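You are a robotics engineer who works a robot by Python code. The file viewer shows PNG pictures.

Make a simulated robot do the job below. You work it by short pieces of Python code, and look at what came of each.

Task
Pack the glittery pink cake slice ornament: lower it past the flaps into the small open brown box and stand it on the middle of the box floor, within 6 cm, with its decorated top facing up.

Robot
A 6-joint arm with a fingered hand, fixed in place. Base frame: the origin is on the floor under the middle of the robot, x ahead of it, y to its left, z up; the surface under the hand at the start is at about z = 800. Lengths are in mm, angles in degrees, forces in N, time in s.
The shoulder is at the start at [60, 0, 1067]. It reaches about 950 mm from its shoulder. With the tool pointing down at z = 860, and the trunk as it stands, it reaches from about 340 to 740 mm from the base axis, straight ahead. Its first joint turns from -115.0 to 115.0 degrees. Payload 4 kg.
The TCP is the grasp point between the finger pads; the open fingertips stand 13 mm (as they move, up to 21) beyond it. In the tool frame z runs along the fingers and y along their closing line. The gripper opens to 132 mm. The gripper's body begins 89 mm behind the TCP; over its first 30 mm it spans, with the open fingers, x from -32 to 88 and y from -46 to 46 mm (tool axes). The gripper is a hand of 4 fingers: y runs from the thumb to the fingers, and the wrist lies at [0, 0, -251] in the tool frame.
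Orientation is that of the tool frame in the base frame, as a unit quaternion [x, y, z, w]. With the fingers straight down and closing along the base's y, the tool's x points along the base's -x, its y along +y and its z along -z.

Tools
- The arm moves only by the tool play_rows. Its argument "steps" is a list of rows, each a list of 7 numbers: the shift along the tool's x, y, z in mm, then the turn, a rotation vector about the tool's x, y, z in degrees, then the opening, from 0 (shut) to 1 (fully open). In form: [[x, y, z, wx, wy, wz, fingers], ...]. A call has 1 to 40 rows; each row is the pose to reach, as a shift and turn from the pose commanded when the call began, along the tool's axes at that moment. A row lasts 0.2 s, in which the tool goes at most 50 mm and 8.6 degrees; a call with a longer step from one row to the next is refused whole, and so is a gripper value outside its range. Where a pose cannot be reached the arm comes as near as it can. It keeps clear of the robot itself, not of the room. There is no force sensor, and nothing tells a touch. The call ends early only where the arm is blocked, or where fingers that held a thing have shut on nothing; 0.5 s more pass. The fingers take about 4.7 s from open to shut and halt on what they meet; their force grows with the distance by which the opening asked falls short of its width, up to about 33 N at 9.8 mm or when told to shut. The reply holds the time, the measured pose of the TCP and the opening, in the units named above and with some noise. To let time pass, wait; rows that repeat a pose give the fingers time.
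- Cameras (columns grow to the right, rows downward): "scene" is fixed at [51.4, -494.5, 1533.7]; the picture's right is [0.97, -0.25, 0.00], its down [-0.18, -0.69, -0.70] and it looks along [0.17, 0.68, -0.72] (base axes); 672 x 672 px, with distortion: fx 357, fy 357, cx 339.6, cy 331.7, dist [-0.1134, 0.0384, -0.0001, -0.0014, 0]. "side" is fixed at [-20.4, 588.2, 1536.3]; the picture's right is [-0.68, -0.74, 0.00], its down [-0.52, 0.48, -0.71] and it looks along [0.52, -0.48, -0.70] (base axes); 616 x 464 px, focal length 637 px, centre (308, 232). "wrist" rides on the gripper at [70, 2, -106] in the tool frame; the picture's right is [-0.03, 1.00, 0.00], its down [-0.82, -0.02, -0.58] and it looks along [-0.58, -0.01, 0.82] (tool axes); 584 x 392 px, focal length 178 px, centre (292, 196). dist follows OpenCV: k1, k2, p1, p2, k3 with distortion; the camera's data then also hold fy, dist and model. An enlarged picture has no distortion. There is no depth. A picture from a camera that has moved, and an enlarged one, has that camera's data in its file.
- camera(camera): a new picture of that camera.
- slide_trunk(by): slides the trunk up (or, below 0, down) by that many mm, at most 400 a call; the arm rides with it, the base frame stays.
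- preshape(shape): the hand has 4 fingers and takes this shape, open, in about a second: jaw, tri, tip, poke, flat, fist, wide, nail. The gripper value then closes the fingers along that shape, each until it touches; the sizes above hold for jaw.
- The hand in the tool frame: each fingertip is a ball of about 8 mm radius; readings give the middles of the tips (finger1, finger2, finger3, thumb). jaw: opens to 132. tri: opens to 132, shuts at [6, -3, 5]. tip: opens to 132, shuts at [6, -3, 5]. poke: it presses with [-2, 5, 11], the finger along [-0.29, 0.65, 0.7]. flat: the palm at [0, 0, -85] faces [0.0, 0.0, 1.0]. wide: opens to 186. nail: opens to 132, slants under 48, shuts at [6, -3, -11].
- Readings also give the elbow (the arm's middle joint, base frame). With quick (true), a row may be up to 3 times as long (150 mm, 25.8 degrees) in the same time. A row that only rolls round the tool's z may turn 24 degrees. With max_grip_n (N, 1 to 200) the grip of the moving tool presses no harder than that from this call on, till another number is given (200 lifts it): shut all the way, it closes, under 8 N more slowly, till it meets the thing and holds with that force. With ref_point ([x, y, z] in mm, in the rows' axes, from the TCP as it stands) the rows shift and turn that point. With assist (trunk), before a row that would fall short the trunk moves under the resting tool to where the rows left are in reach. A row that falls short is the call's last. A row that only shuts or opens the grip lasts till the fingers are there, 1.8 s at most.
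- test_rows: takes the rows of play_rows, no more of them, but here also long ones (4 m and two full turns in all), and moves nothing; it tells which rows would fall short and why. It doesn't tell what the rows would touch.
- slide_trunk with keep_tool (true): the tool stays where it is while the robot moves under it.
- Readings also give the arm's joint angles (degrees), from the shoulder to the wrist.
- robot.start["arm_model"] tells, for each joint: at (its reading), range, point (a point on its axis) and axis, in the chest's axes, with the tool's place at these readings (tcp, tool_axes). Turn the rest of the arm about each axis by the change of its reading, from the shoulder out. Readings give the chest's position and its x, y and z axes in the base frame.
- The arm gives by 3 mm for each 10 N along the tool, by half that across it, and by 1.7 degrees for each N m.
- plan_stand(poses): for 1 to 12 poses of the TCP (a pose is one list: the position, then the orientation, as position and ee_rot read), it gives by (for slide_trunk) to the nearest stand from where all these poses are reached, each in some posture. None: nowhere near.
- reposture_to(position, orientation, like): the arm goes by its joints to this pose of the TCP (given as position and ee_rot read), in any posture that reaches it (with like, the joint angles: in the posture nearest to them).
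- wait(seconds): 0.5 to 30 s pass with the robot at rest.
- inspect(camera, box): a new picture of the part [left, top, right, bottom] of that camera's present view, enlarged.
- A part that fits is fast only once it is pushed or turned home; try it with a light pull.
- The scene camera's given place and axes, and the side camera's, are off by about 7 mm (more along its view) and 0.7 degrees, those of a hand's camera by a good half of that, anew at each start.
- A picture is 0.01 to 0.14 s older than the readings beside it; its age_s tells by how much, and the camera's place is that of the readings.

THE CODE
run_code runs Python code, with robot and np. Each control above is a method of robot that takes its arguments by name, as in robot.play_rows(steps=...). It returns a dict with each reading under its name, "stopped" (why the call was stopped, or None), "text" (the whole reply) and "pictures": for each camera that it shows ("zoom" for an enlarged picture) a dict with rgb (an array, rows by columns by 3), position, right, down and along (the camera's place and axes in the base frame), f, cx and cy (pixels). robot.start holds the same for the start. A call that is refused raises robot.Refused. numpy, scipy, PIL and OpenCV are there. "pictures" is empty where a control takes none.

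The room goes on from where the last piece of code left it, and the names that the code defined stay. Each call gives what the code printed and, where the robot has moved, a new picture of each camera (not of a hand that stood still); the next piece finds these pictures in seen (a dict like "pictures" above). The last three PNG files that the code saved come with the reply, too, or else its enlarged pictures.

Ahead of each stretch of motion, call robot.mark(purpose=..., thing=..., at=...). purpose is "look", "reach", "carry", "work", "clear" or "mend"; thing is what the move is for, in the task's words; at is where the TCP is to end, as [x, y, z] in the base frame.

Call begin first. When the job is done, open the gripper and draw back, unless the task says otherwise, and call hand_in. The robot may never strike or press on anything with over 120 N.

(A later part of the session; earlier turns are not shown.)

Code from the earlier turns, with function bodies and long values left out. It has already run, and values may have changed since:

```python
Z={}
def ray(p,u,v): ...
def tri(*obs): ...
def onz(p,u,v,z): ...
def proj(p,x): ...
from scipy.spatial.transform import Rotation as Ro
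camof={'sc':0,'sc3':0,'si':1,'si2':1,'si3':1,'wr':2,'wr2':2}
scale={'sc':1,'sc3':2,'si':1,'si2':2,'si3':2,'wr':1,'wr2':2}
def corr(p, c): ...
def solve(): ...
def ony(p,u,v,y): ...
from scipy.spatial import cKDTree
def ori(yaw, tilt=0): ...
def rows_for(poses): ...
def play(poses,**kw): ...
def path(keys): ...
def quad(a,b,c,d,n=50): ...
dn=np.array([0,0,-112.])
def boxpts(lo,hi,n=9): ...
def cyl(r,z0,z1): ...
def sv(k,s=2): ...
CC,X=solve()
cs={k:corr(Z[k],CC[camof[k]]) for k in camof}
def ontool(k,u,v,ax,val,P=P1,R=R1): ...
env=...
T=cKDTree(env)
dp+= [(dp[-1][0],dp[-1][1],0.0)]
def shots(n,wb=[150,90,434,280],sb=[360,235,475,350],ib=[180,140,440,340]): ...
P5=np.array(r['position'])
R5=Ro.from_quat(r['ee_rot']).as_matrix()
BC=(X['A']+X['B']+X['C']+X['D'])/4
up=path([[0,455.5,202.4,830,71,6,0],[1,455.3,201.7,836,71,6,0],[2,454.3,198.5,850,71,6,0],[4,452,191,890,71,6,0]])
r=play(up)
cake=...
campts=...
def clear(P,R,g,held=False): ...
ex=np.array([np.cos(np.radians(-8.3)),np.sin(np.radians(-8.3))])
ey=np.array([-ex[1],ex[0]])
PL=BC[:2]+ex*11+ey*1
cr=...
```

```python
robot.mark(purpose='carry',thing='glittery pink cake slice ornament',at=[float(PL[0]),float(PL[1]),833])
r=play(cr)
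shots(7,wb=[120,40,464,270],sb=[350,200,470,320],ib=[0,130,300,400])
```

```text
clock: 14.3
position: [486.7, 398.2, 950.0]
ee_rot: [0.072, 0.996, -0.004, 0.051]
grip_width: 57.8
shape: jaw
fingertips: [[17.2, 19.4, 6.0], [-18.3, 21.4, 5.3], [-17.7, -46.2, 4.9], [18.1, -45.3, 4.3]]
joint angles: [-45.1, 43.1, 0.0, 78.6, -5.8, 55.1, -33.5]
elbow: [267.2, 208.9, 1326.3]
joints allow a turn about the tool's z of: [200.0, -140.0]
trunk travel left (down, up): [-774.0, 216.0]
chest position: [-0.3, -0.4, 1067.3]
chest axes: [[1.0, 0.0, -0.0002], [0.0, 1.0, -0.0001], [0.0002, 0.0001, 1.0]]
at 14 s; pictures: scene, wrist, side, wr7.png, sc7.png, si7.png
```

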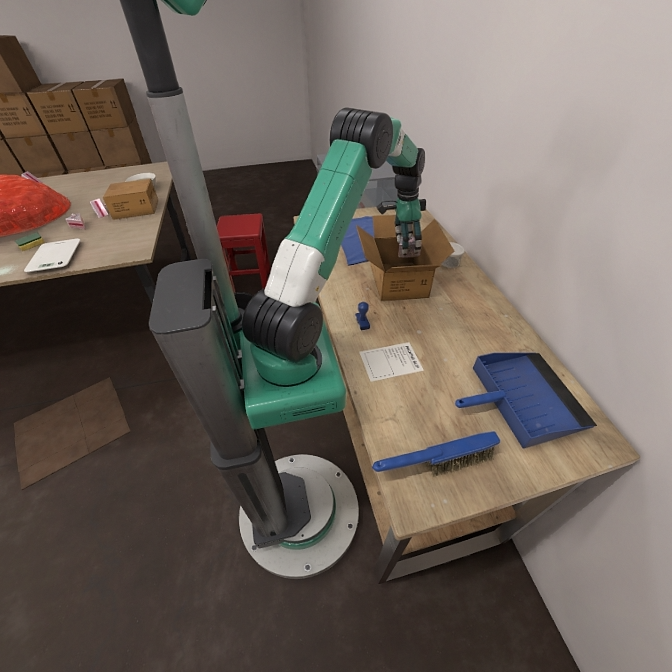

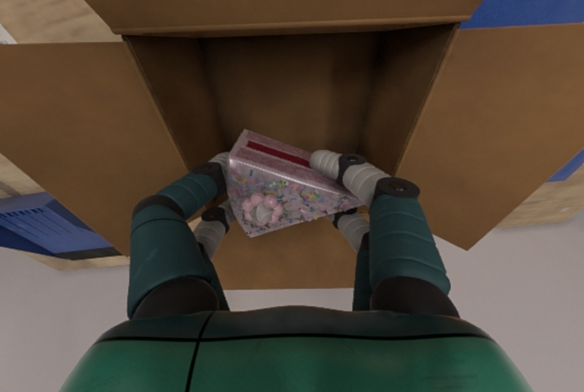

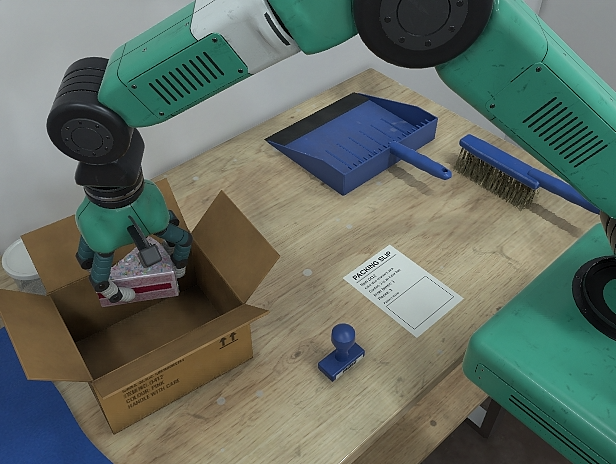

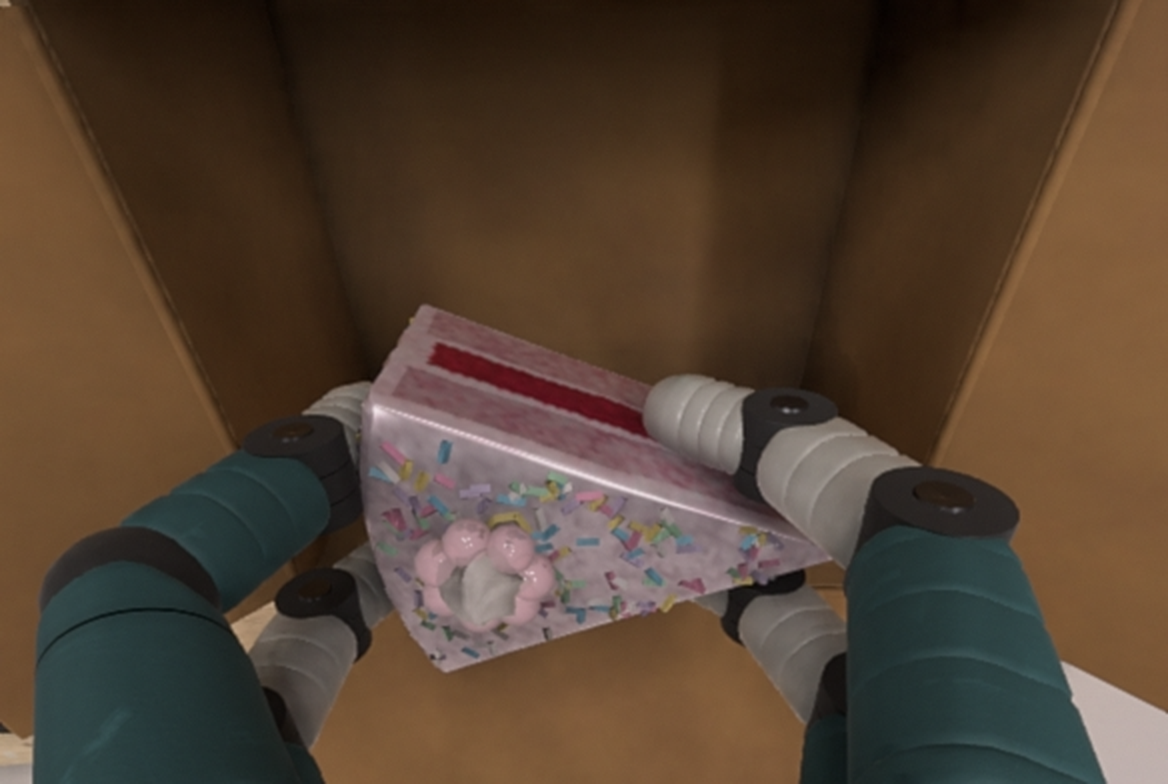

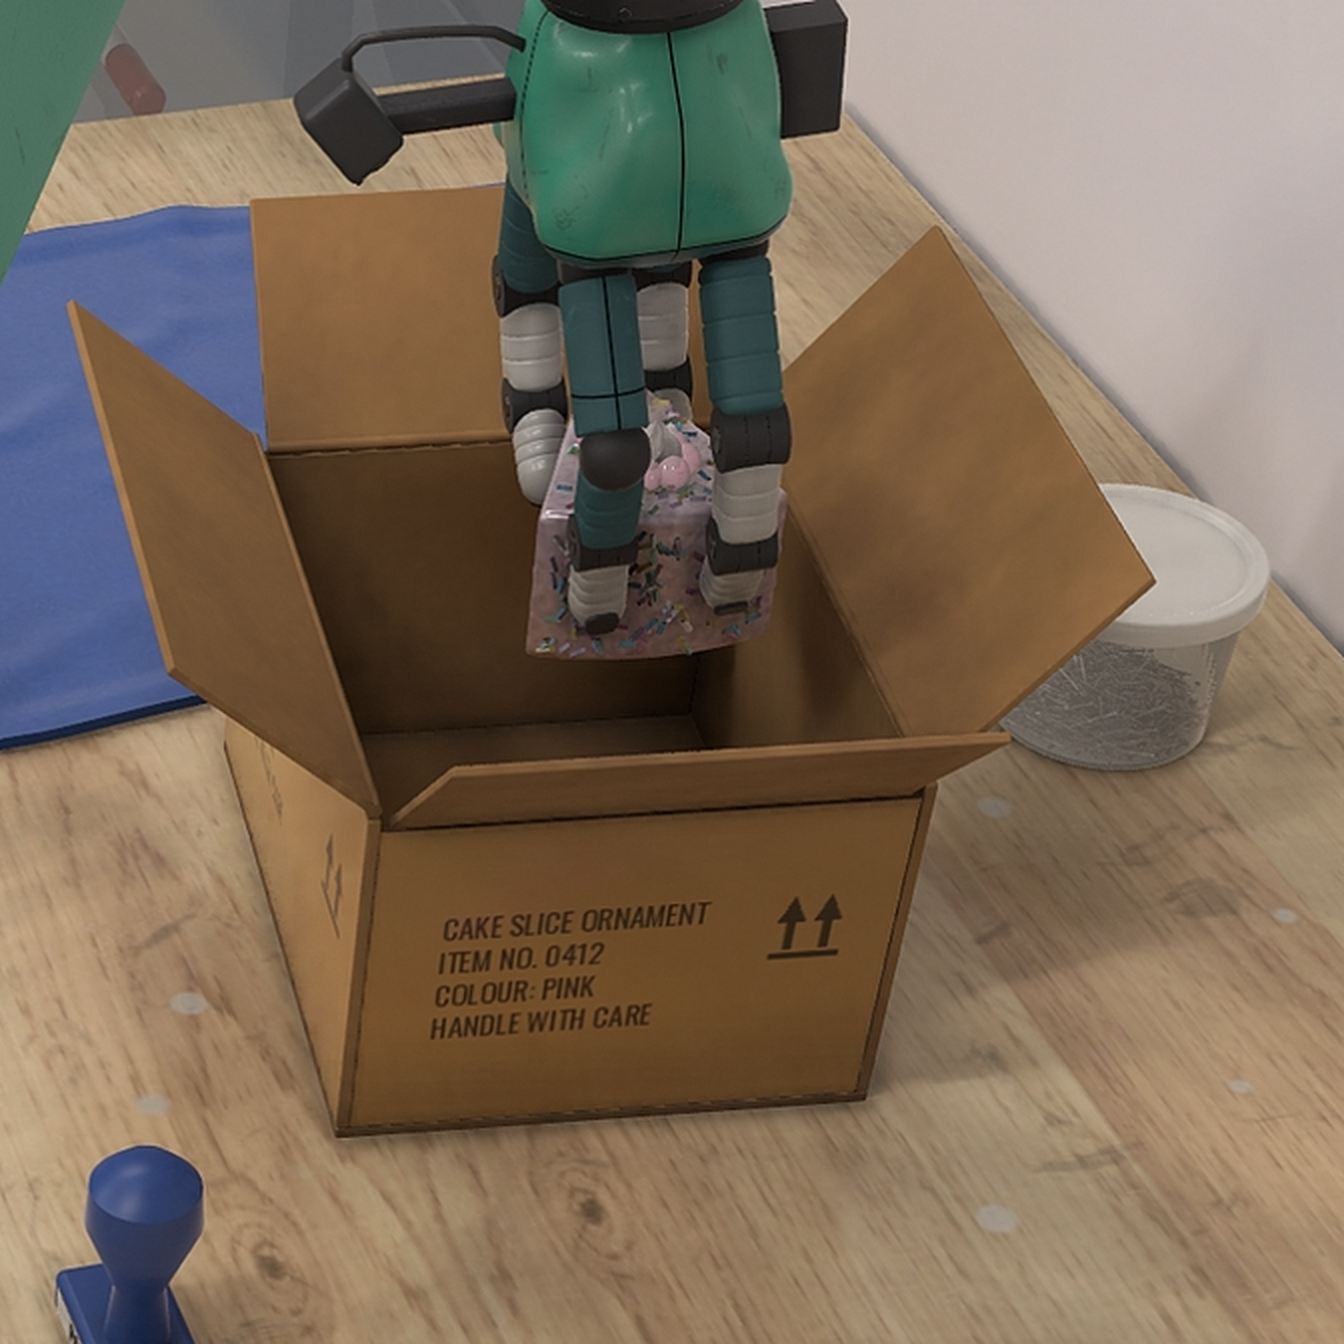

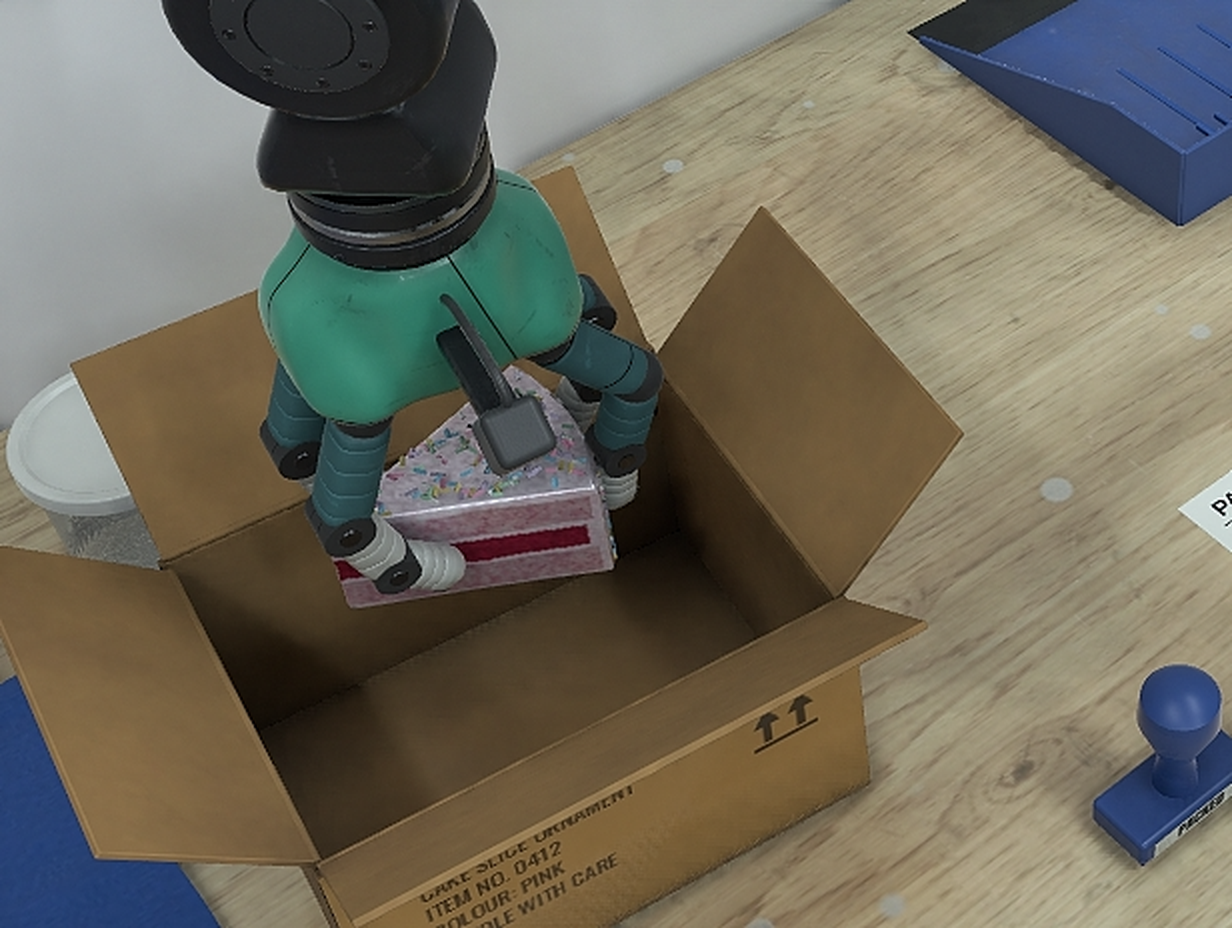

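```python
print('cake bottom corner',tri((cs['sc7'],526/2,654/2),(cs['si7'],613/2,570/2),(cs['wr7'],423/2,303/2)))
print('cake top corner',tri((cs['sc7'],541/2,511/2),(cs['si7'],597/2,484/2),(cs['wr7'],366/2,400/2)))
print('cake top far corner',tri((cs['sc7'],785/2,492/2),(cs['si7'],513/2,365/2),(cs['wr7'],443/2,673/2)))
print('at grasp: bottom corner',tri((cs['sc5'],782/2,1091/2),(cs['wr5'],389/2,160/2)))
def vert(k,u,v,xy):
    o,d=ray(cs[k],u/2,v/2);t=(np.array(xy)-o[:2])@d[:2]/(d[:2]@d[:2]);return (o+t*d).round(1)
print('floor C',vert('sc7',692,714,X['C'][:2]),'floor B',vert('si7',679,528,X['B'][:2]))
print('floor edge',[onz(cs['si7'],u/2,v/2,804) for u,v in [(679,528),(262,727)]],onz(cs['sc7'],692/2,714/2,804),onz(cs['sc7'],867/2,1101/2,801),onz(cs['sc7'],336/2,1137/2,801))
```

```text
cake bottom corner (array([448.5, 369.7, 919.5]), [0.3, 1.0, 1.1])
cake top corner (array([447.4, 369.9, 965.8]), [0.3, 1.8, 2.0])
cake top far corner (array([515.5, 360.3, 967.1]), [0.3, 1.5, 1.5])
at grasp: bottom corner (array([476.2, 158.3, 803.4]), [1.4, 1.4])
floor C [564.1 484.2 804.2] floor B [538.  292.4 804.1]
floor edge [array([538.1, 292.4, 804. ]), array([564. , 476.8, 804. ])] [564.2 484.5 804. ] [540.2 289.3 801. ] [382.5 312.2 801. ]
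at 14 s; pictures: none, as the robot has not moved
```

```python
PF=PL+ey*3
robot.mark(purpose='carry',thing='glittery pink cake slice ornament',at=[float(PF[0]),float(PF[1]),832.8])
lo=[(np.r_[PL+(PF-PL)*min(1,(i+1)/3),z],ori(-8.3,6),0.) for i,z in enumerate([940,918,893,870,853,842,836,832.8])]
r=play(lo)
shots(8,wb=[120,40,464,270],sb=[350,200,470,320],ib=[0,130,300,400])
```

```text
clock: 16.2
position: [487.9, 400.6, 835.1]
ee_rot: [0.071, 0.996, -0.004, 0.051]
grip_width: 56.9
shape: jaw
fingertips: [[17.2, 19.4, 6.0], [-18.8, 21.9, 5.4], [-18.1, -44.8, 4.9], [18.1, -45.3, 4.3]]
joint angles: [-45.2, 53.0, 0.0, 82.3, -7.2, 41.5, -31.4]
elbow: [296.2, 236.1, 1269.2]
joints allow a turn about the tool's z of: [200.0, -140.0]
trunk travel left (down, up): [-774.0, 216.0]
chest position: [-0.6, -0.7, 1067.4]
chest axes: [[1.0, 0.0, 0.0002], [0.0, 1.0, 0.0002], [-0.0002, -0.0002, 1.0]]
at 16 s; pictures: scene, wrist, side, wr8.png, sc8.png, si8.png
```

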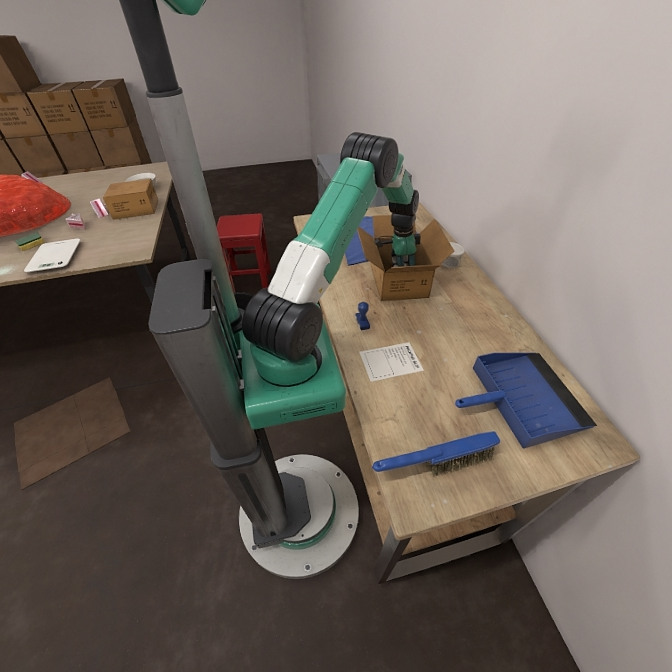

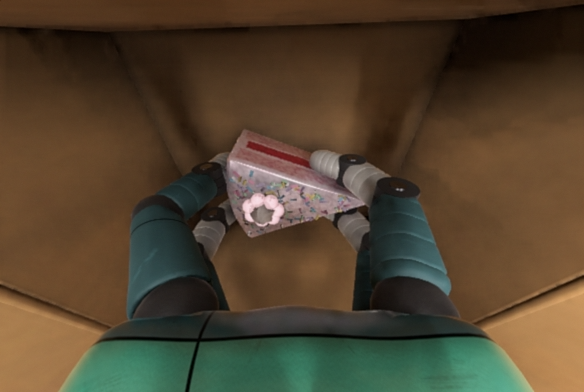

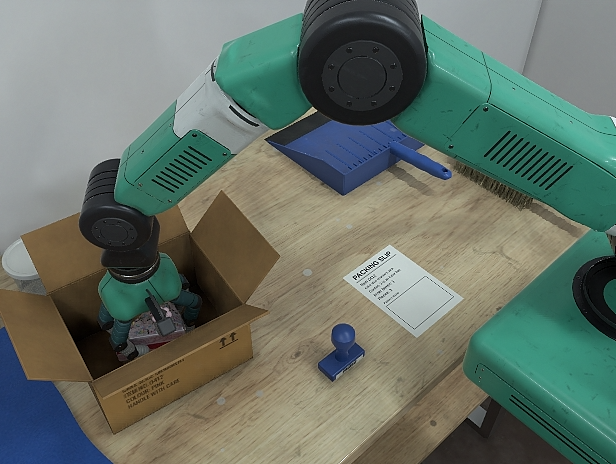

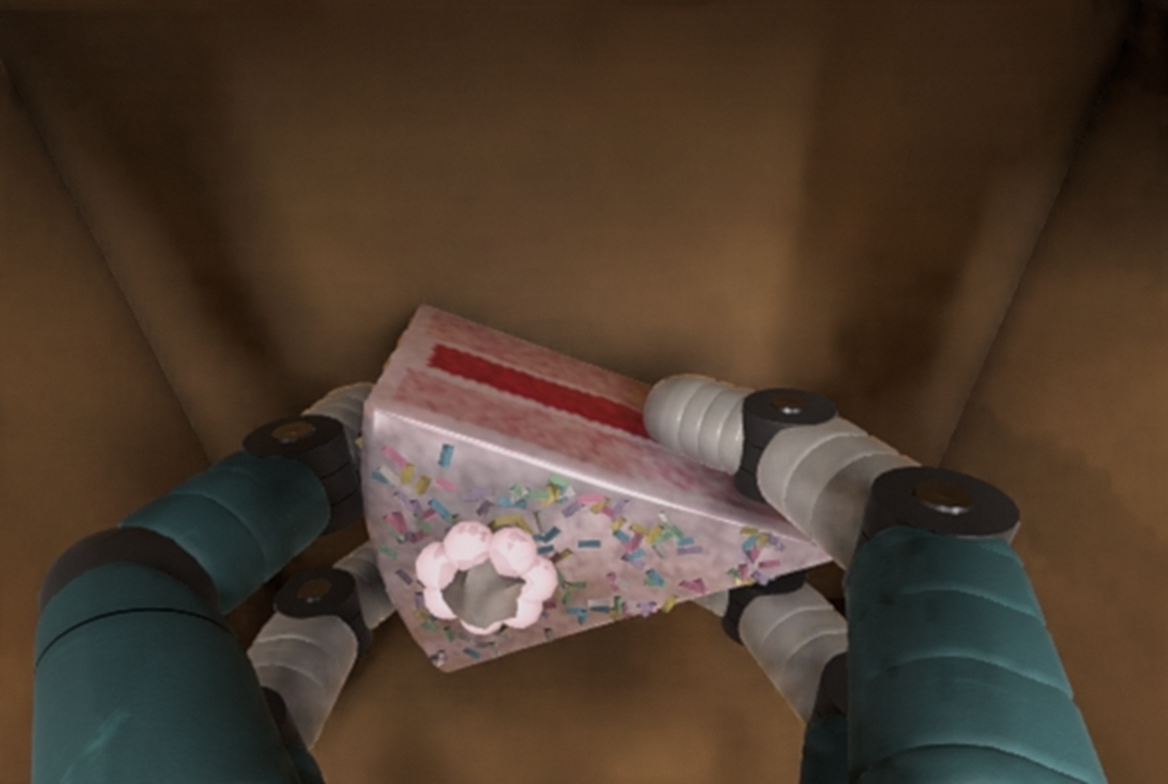

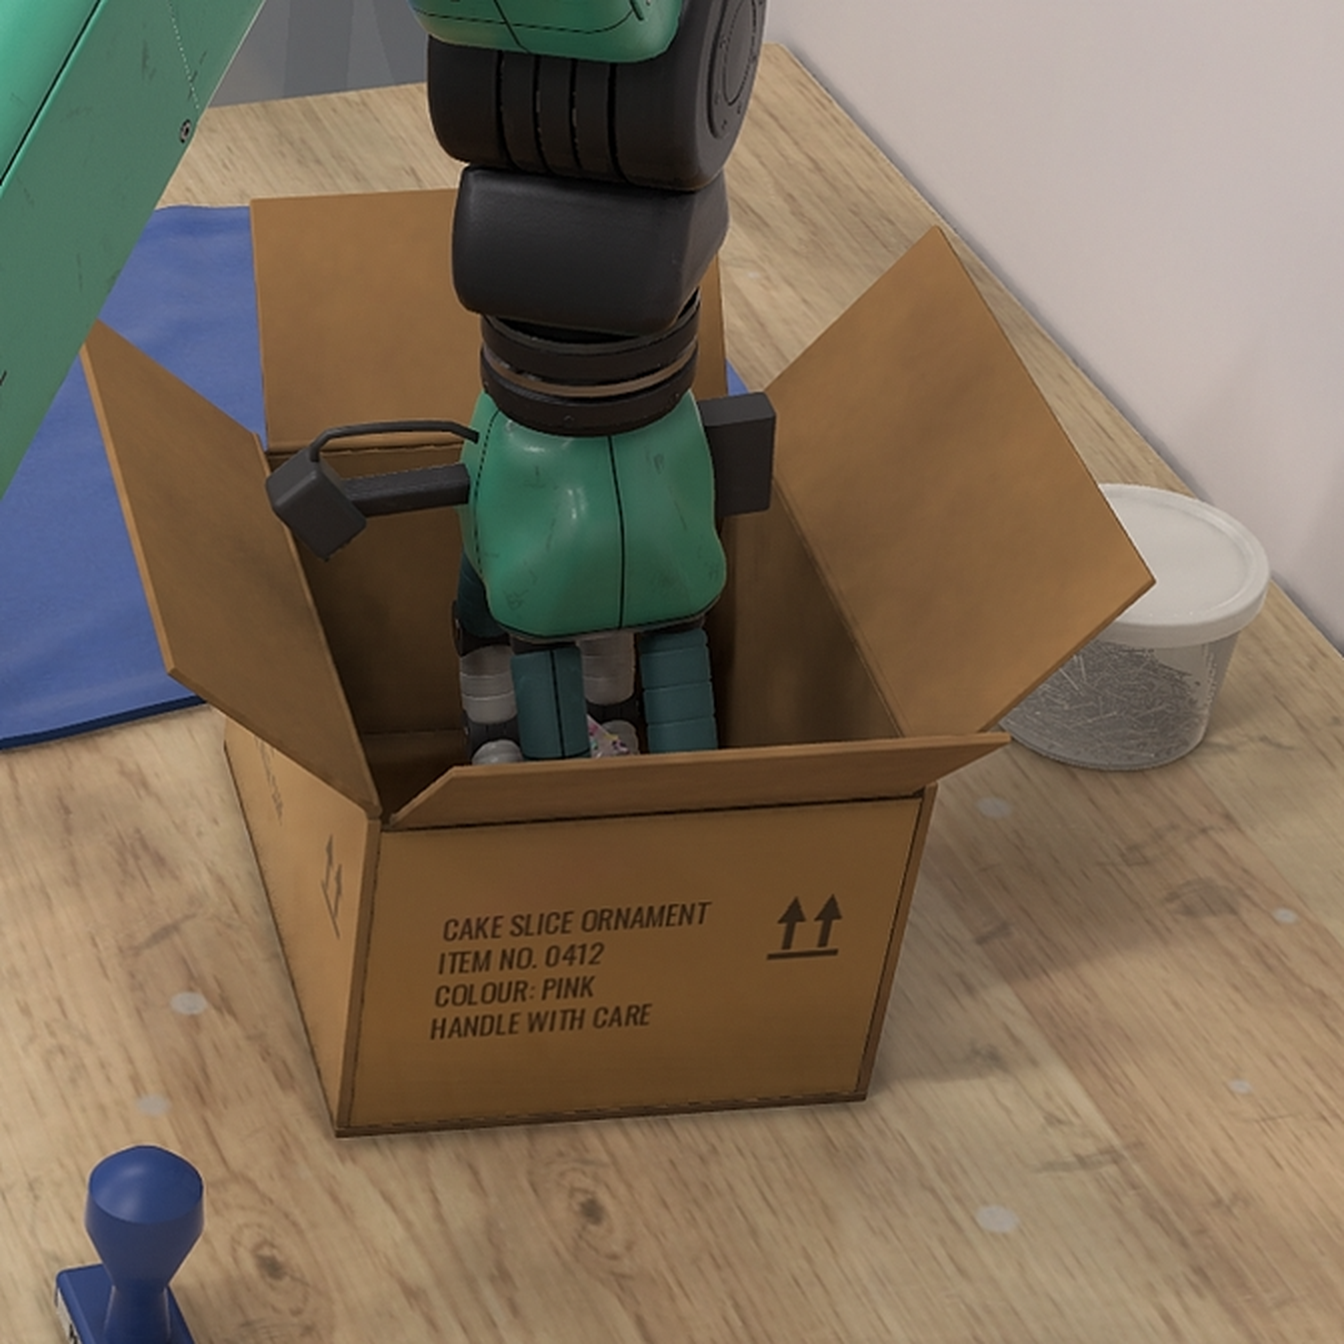

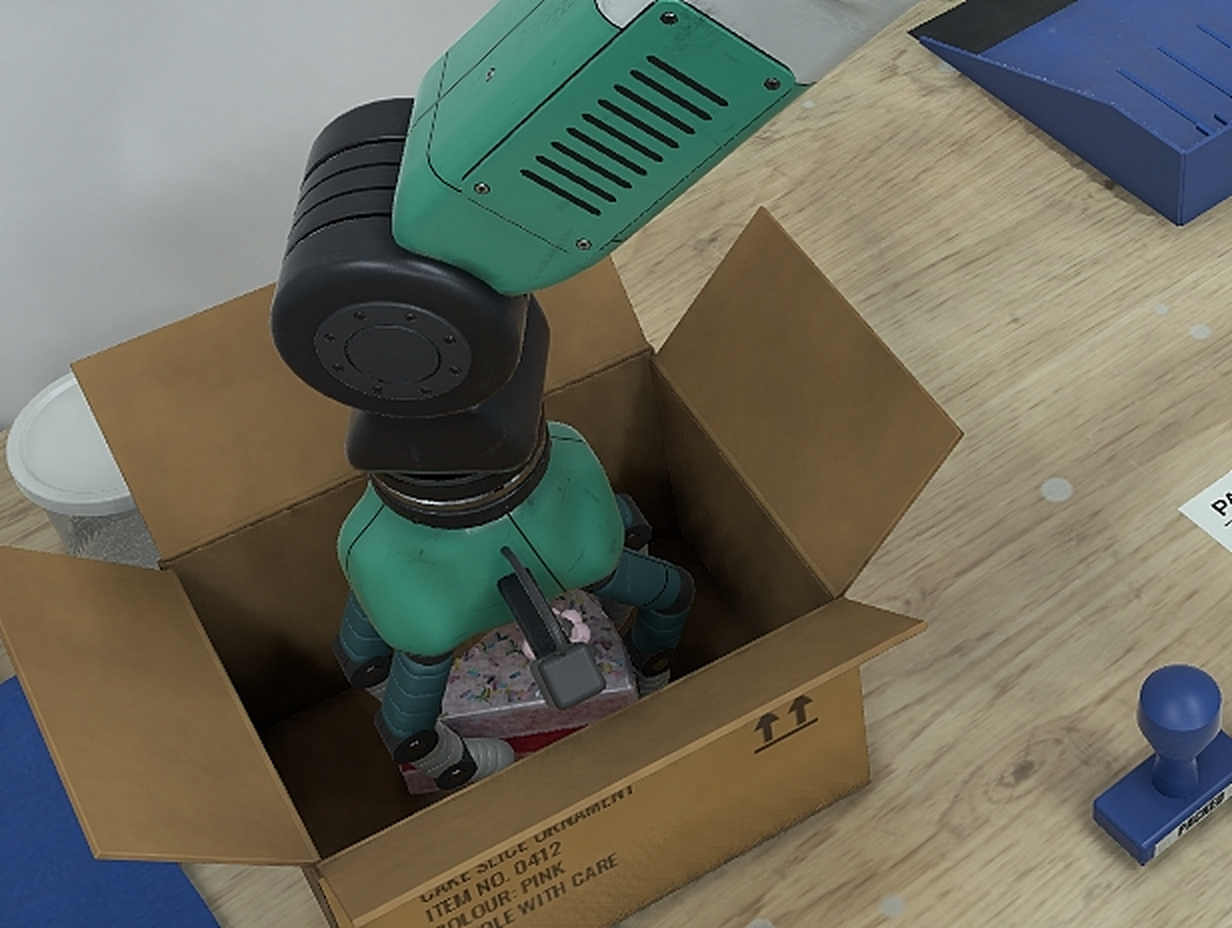

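```python
robot.mark(purpose='clear',thing='glittery pink cake slice ornament',at=[float(PF[0]),float(PF[1]),1060])
Rr=ori(-8.3,6)
r=play([(np.r_[PF,832.8],Rr,.75)])
if r['grip_width']>88 and min(abs(t[1]) for t in r['fingertips'])>50:
    r=play([(np.r_[PF,z],Rr,.75) for z in [840,856,880,915,960,1005,1042,1060]])
shots(9,wb=[170,20,414,184],sb=[350,200,470,320],ib=[0,130,300,400])
```

```text
clock: 17.8
position: [488.1, 400.5, 833.0]
ee_rot: [0.072, 0.996, -0.004, 0.051]
grip_width: 104.7
shape: jaw
fingertips: [[17.9, 59.1, 4.7], [-17.8, 59.0, 4.9], [-17.7, -57.9, 4.8], [18.3, -57.7, 5.1]]
joint angles: [-45.2, 53.1, 0.0, 82.5, -7.2, 41.2, -31.4]
elbow: [296.2, 236.1, 1269.2]
joints allow a turn about the tool's z of: [200.0, -140.0]
trunk travel left (down, up): [-774.0, 216.0]
chest position: [-0.4, -0.5, 1067.3]
chest axes: [[1.0, 0.0, 0.0], [0.0, 1.0, 0.0], [0.0, 0.0, 1.0]]
clock: 20.0
position: [487.2, 401.2, 1059.8]
ee_rot: [0.072, 0.996, -0.004, 0.051]
grip_width: 100.1
shape: jaw
fingertips: [[17.9, 58.0, 4.2], [-18.1, 56.8, 4.3], [-17.7, -57.9, 4.8], [18.3, -57.7, 5.1]]
joint angles: [-45.2, 38.3, 0.0, 66.3, -5.0, 72.0, -35.3]
elbow: [250.6, 192.4, 1351.0]
joints allow a turn about the tool's z of: [200.0, -130.0]
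trunk travel left (down, up): [-774.0, 216.0]
chest position: [-0.3, -0.4, 1067.3]
chest axes: [[1.0, 0.0, -0.0001], [0.0, 1.0, -0.0001], [0.0001, 0.0001, 1.0]]
at 20 s; pictures: scene, wrist, side, wr9.png, sc9.png, si9.png
```

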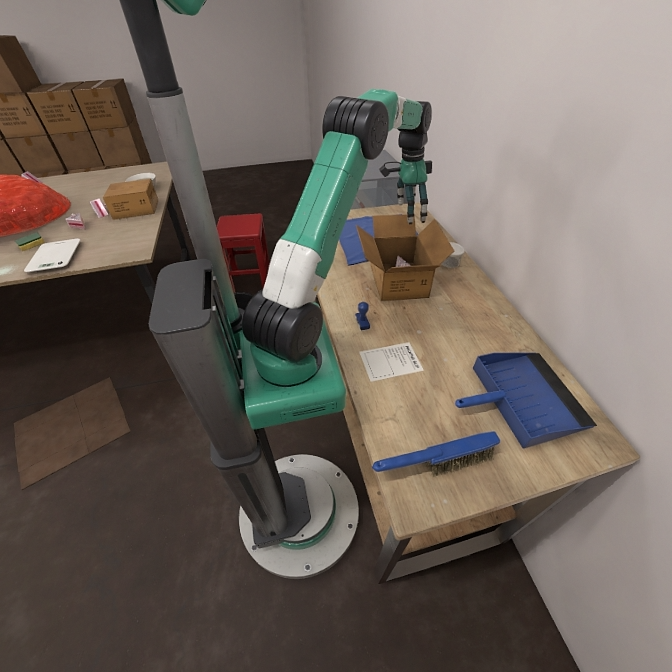

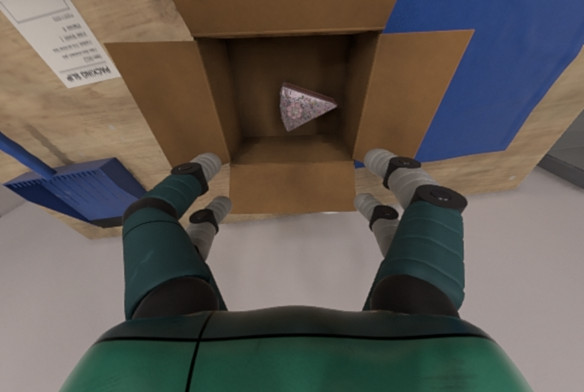

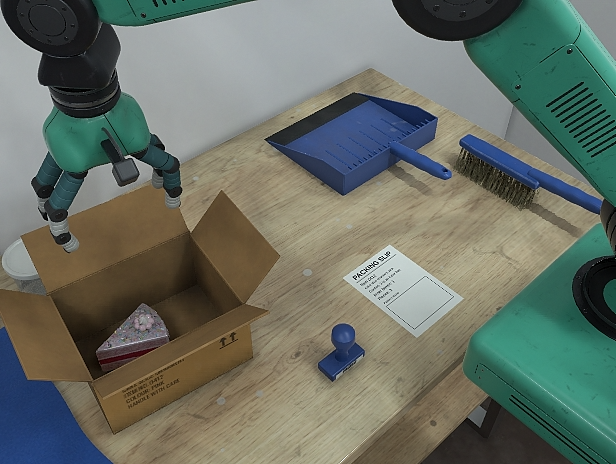

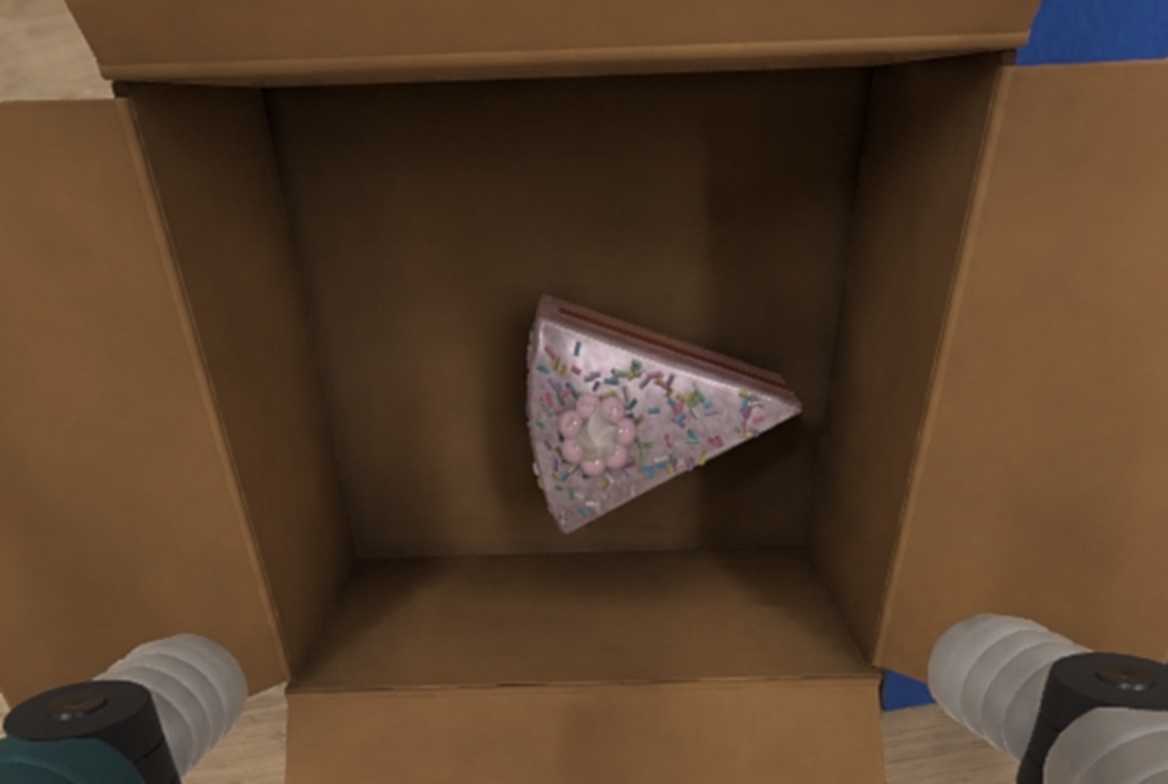

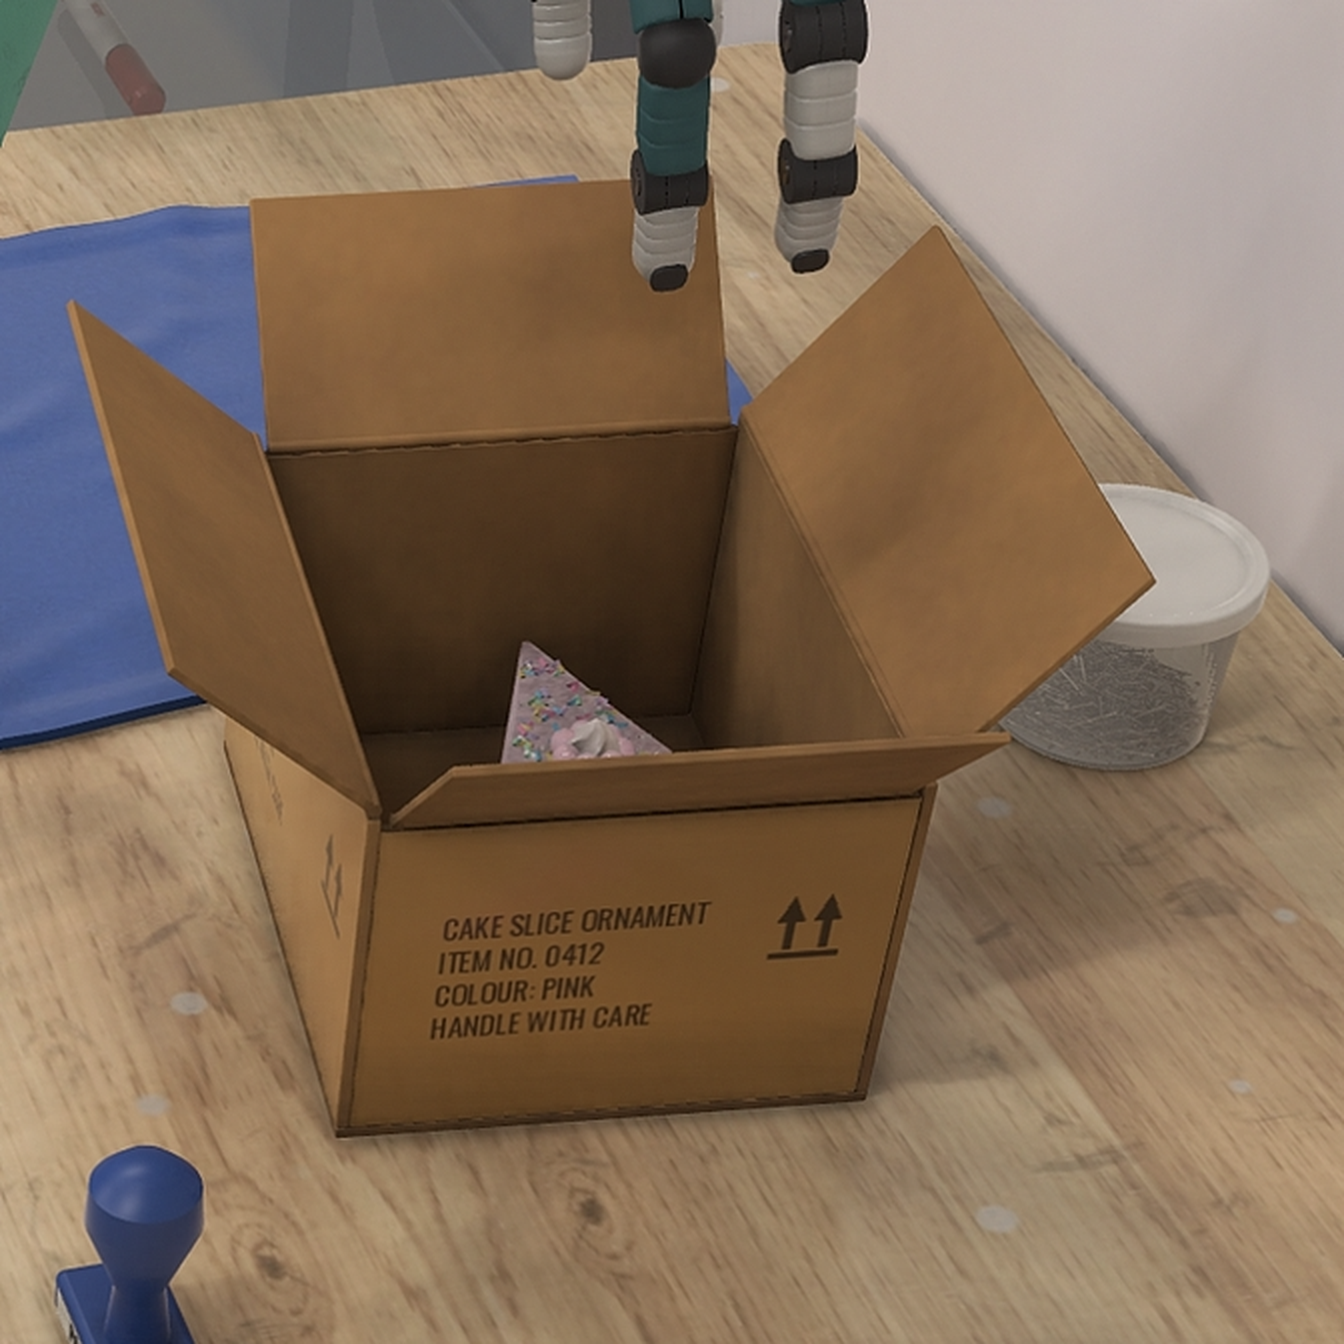

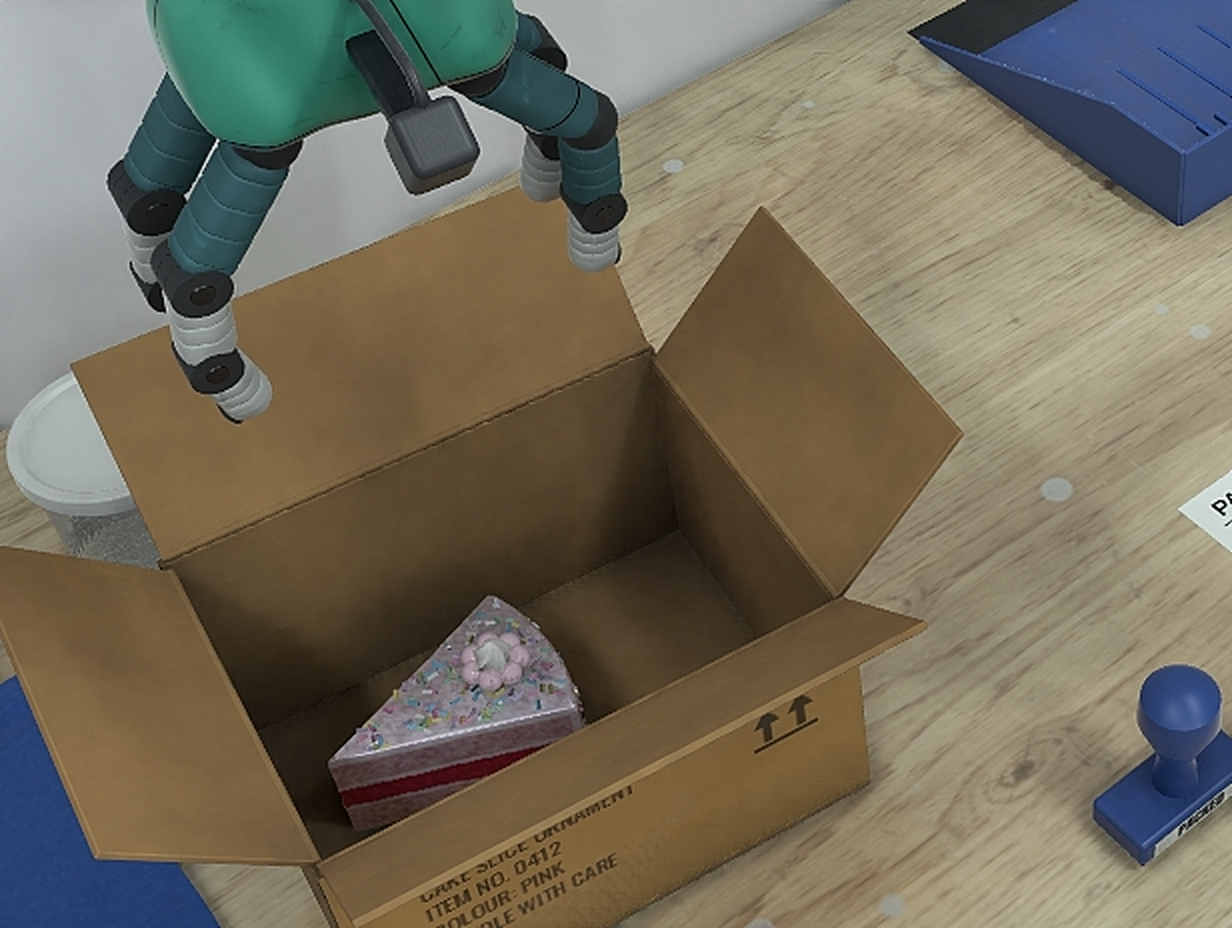

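```python
t=tri((cs['sc9'],524/2,641/2),(cs['si9'],328/2,763/2),(cs['wr9'],803/2,408/2))
a=tri((cs['si9'],581/2,707/2),(cs['wr9'],538/2,316/2));b=tri((cs['si9'],490/2,595/2),(cs['wr9'],565/2,534/2))
print(t,a,b)
ax=(a[0]+b[0])/2-t[0];ax/=np.linalg.norm(ax)
for s in (45.5,59): c=t[0]+ax*s;print(s,c.round(1),np.linalg.norm(c[:2]-BC[:2]).round(1))
print('tip',np.linalg.norm(t[0][:2]-BC[:2]))
```

```text
(array([495.6, 474.1, 850.2]), [0.3, 0.5, 0.7]) (array([454.1, 391.7, 851.4]), [1.1, 1.1]) (array([523.3, 387.8, 851.3]), [0.8, 0.8])
45.5 [491.9 428.8 850.8] 33.9
59 [490.8 415.3 851. ] 22.2
tip 77.75638166083279
at 20 s; pictures: none, as the robot has not moved
```

Request:
hand_in()

```text
Handed in.
```

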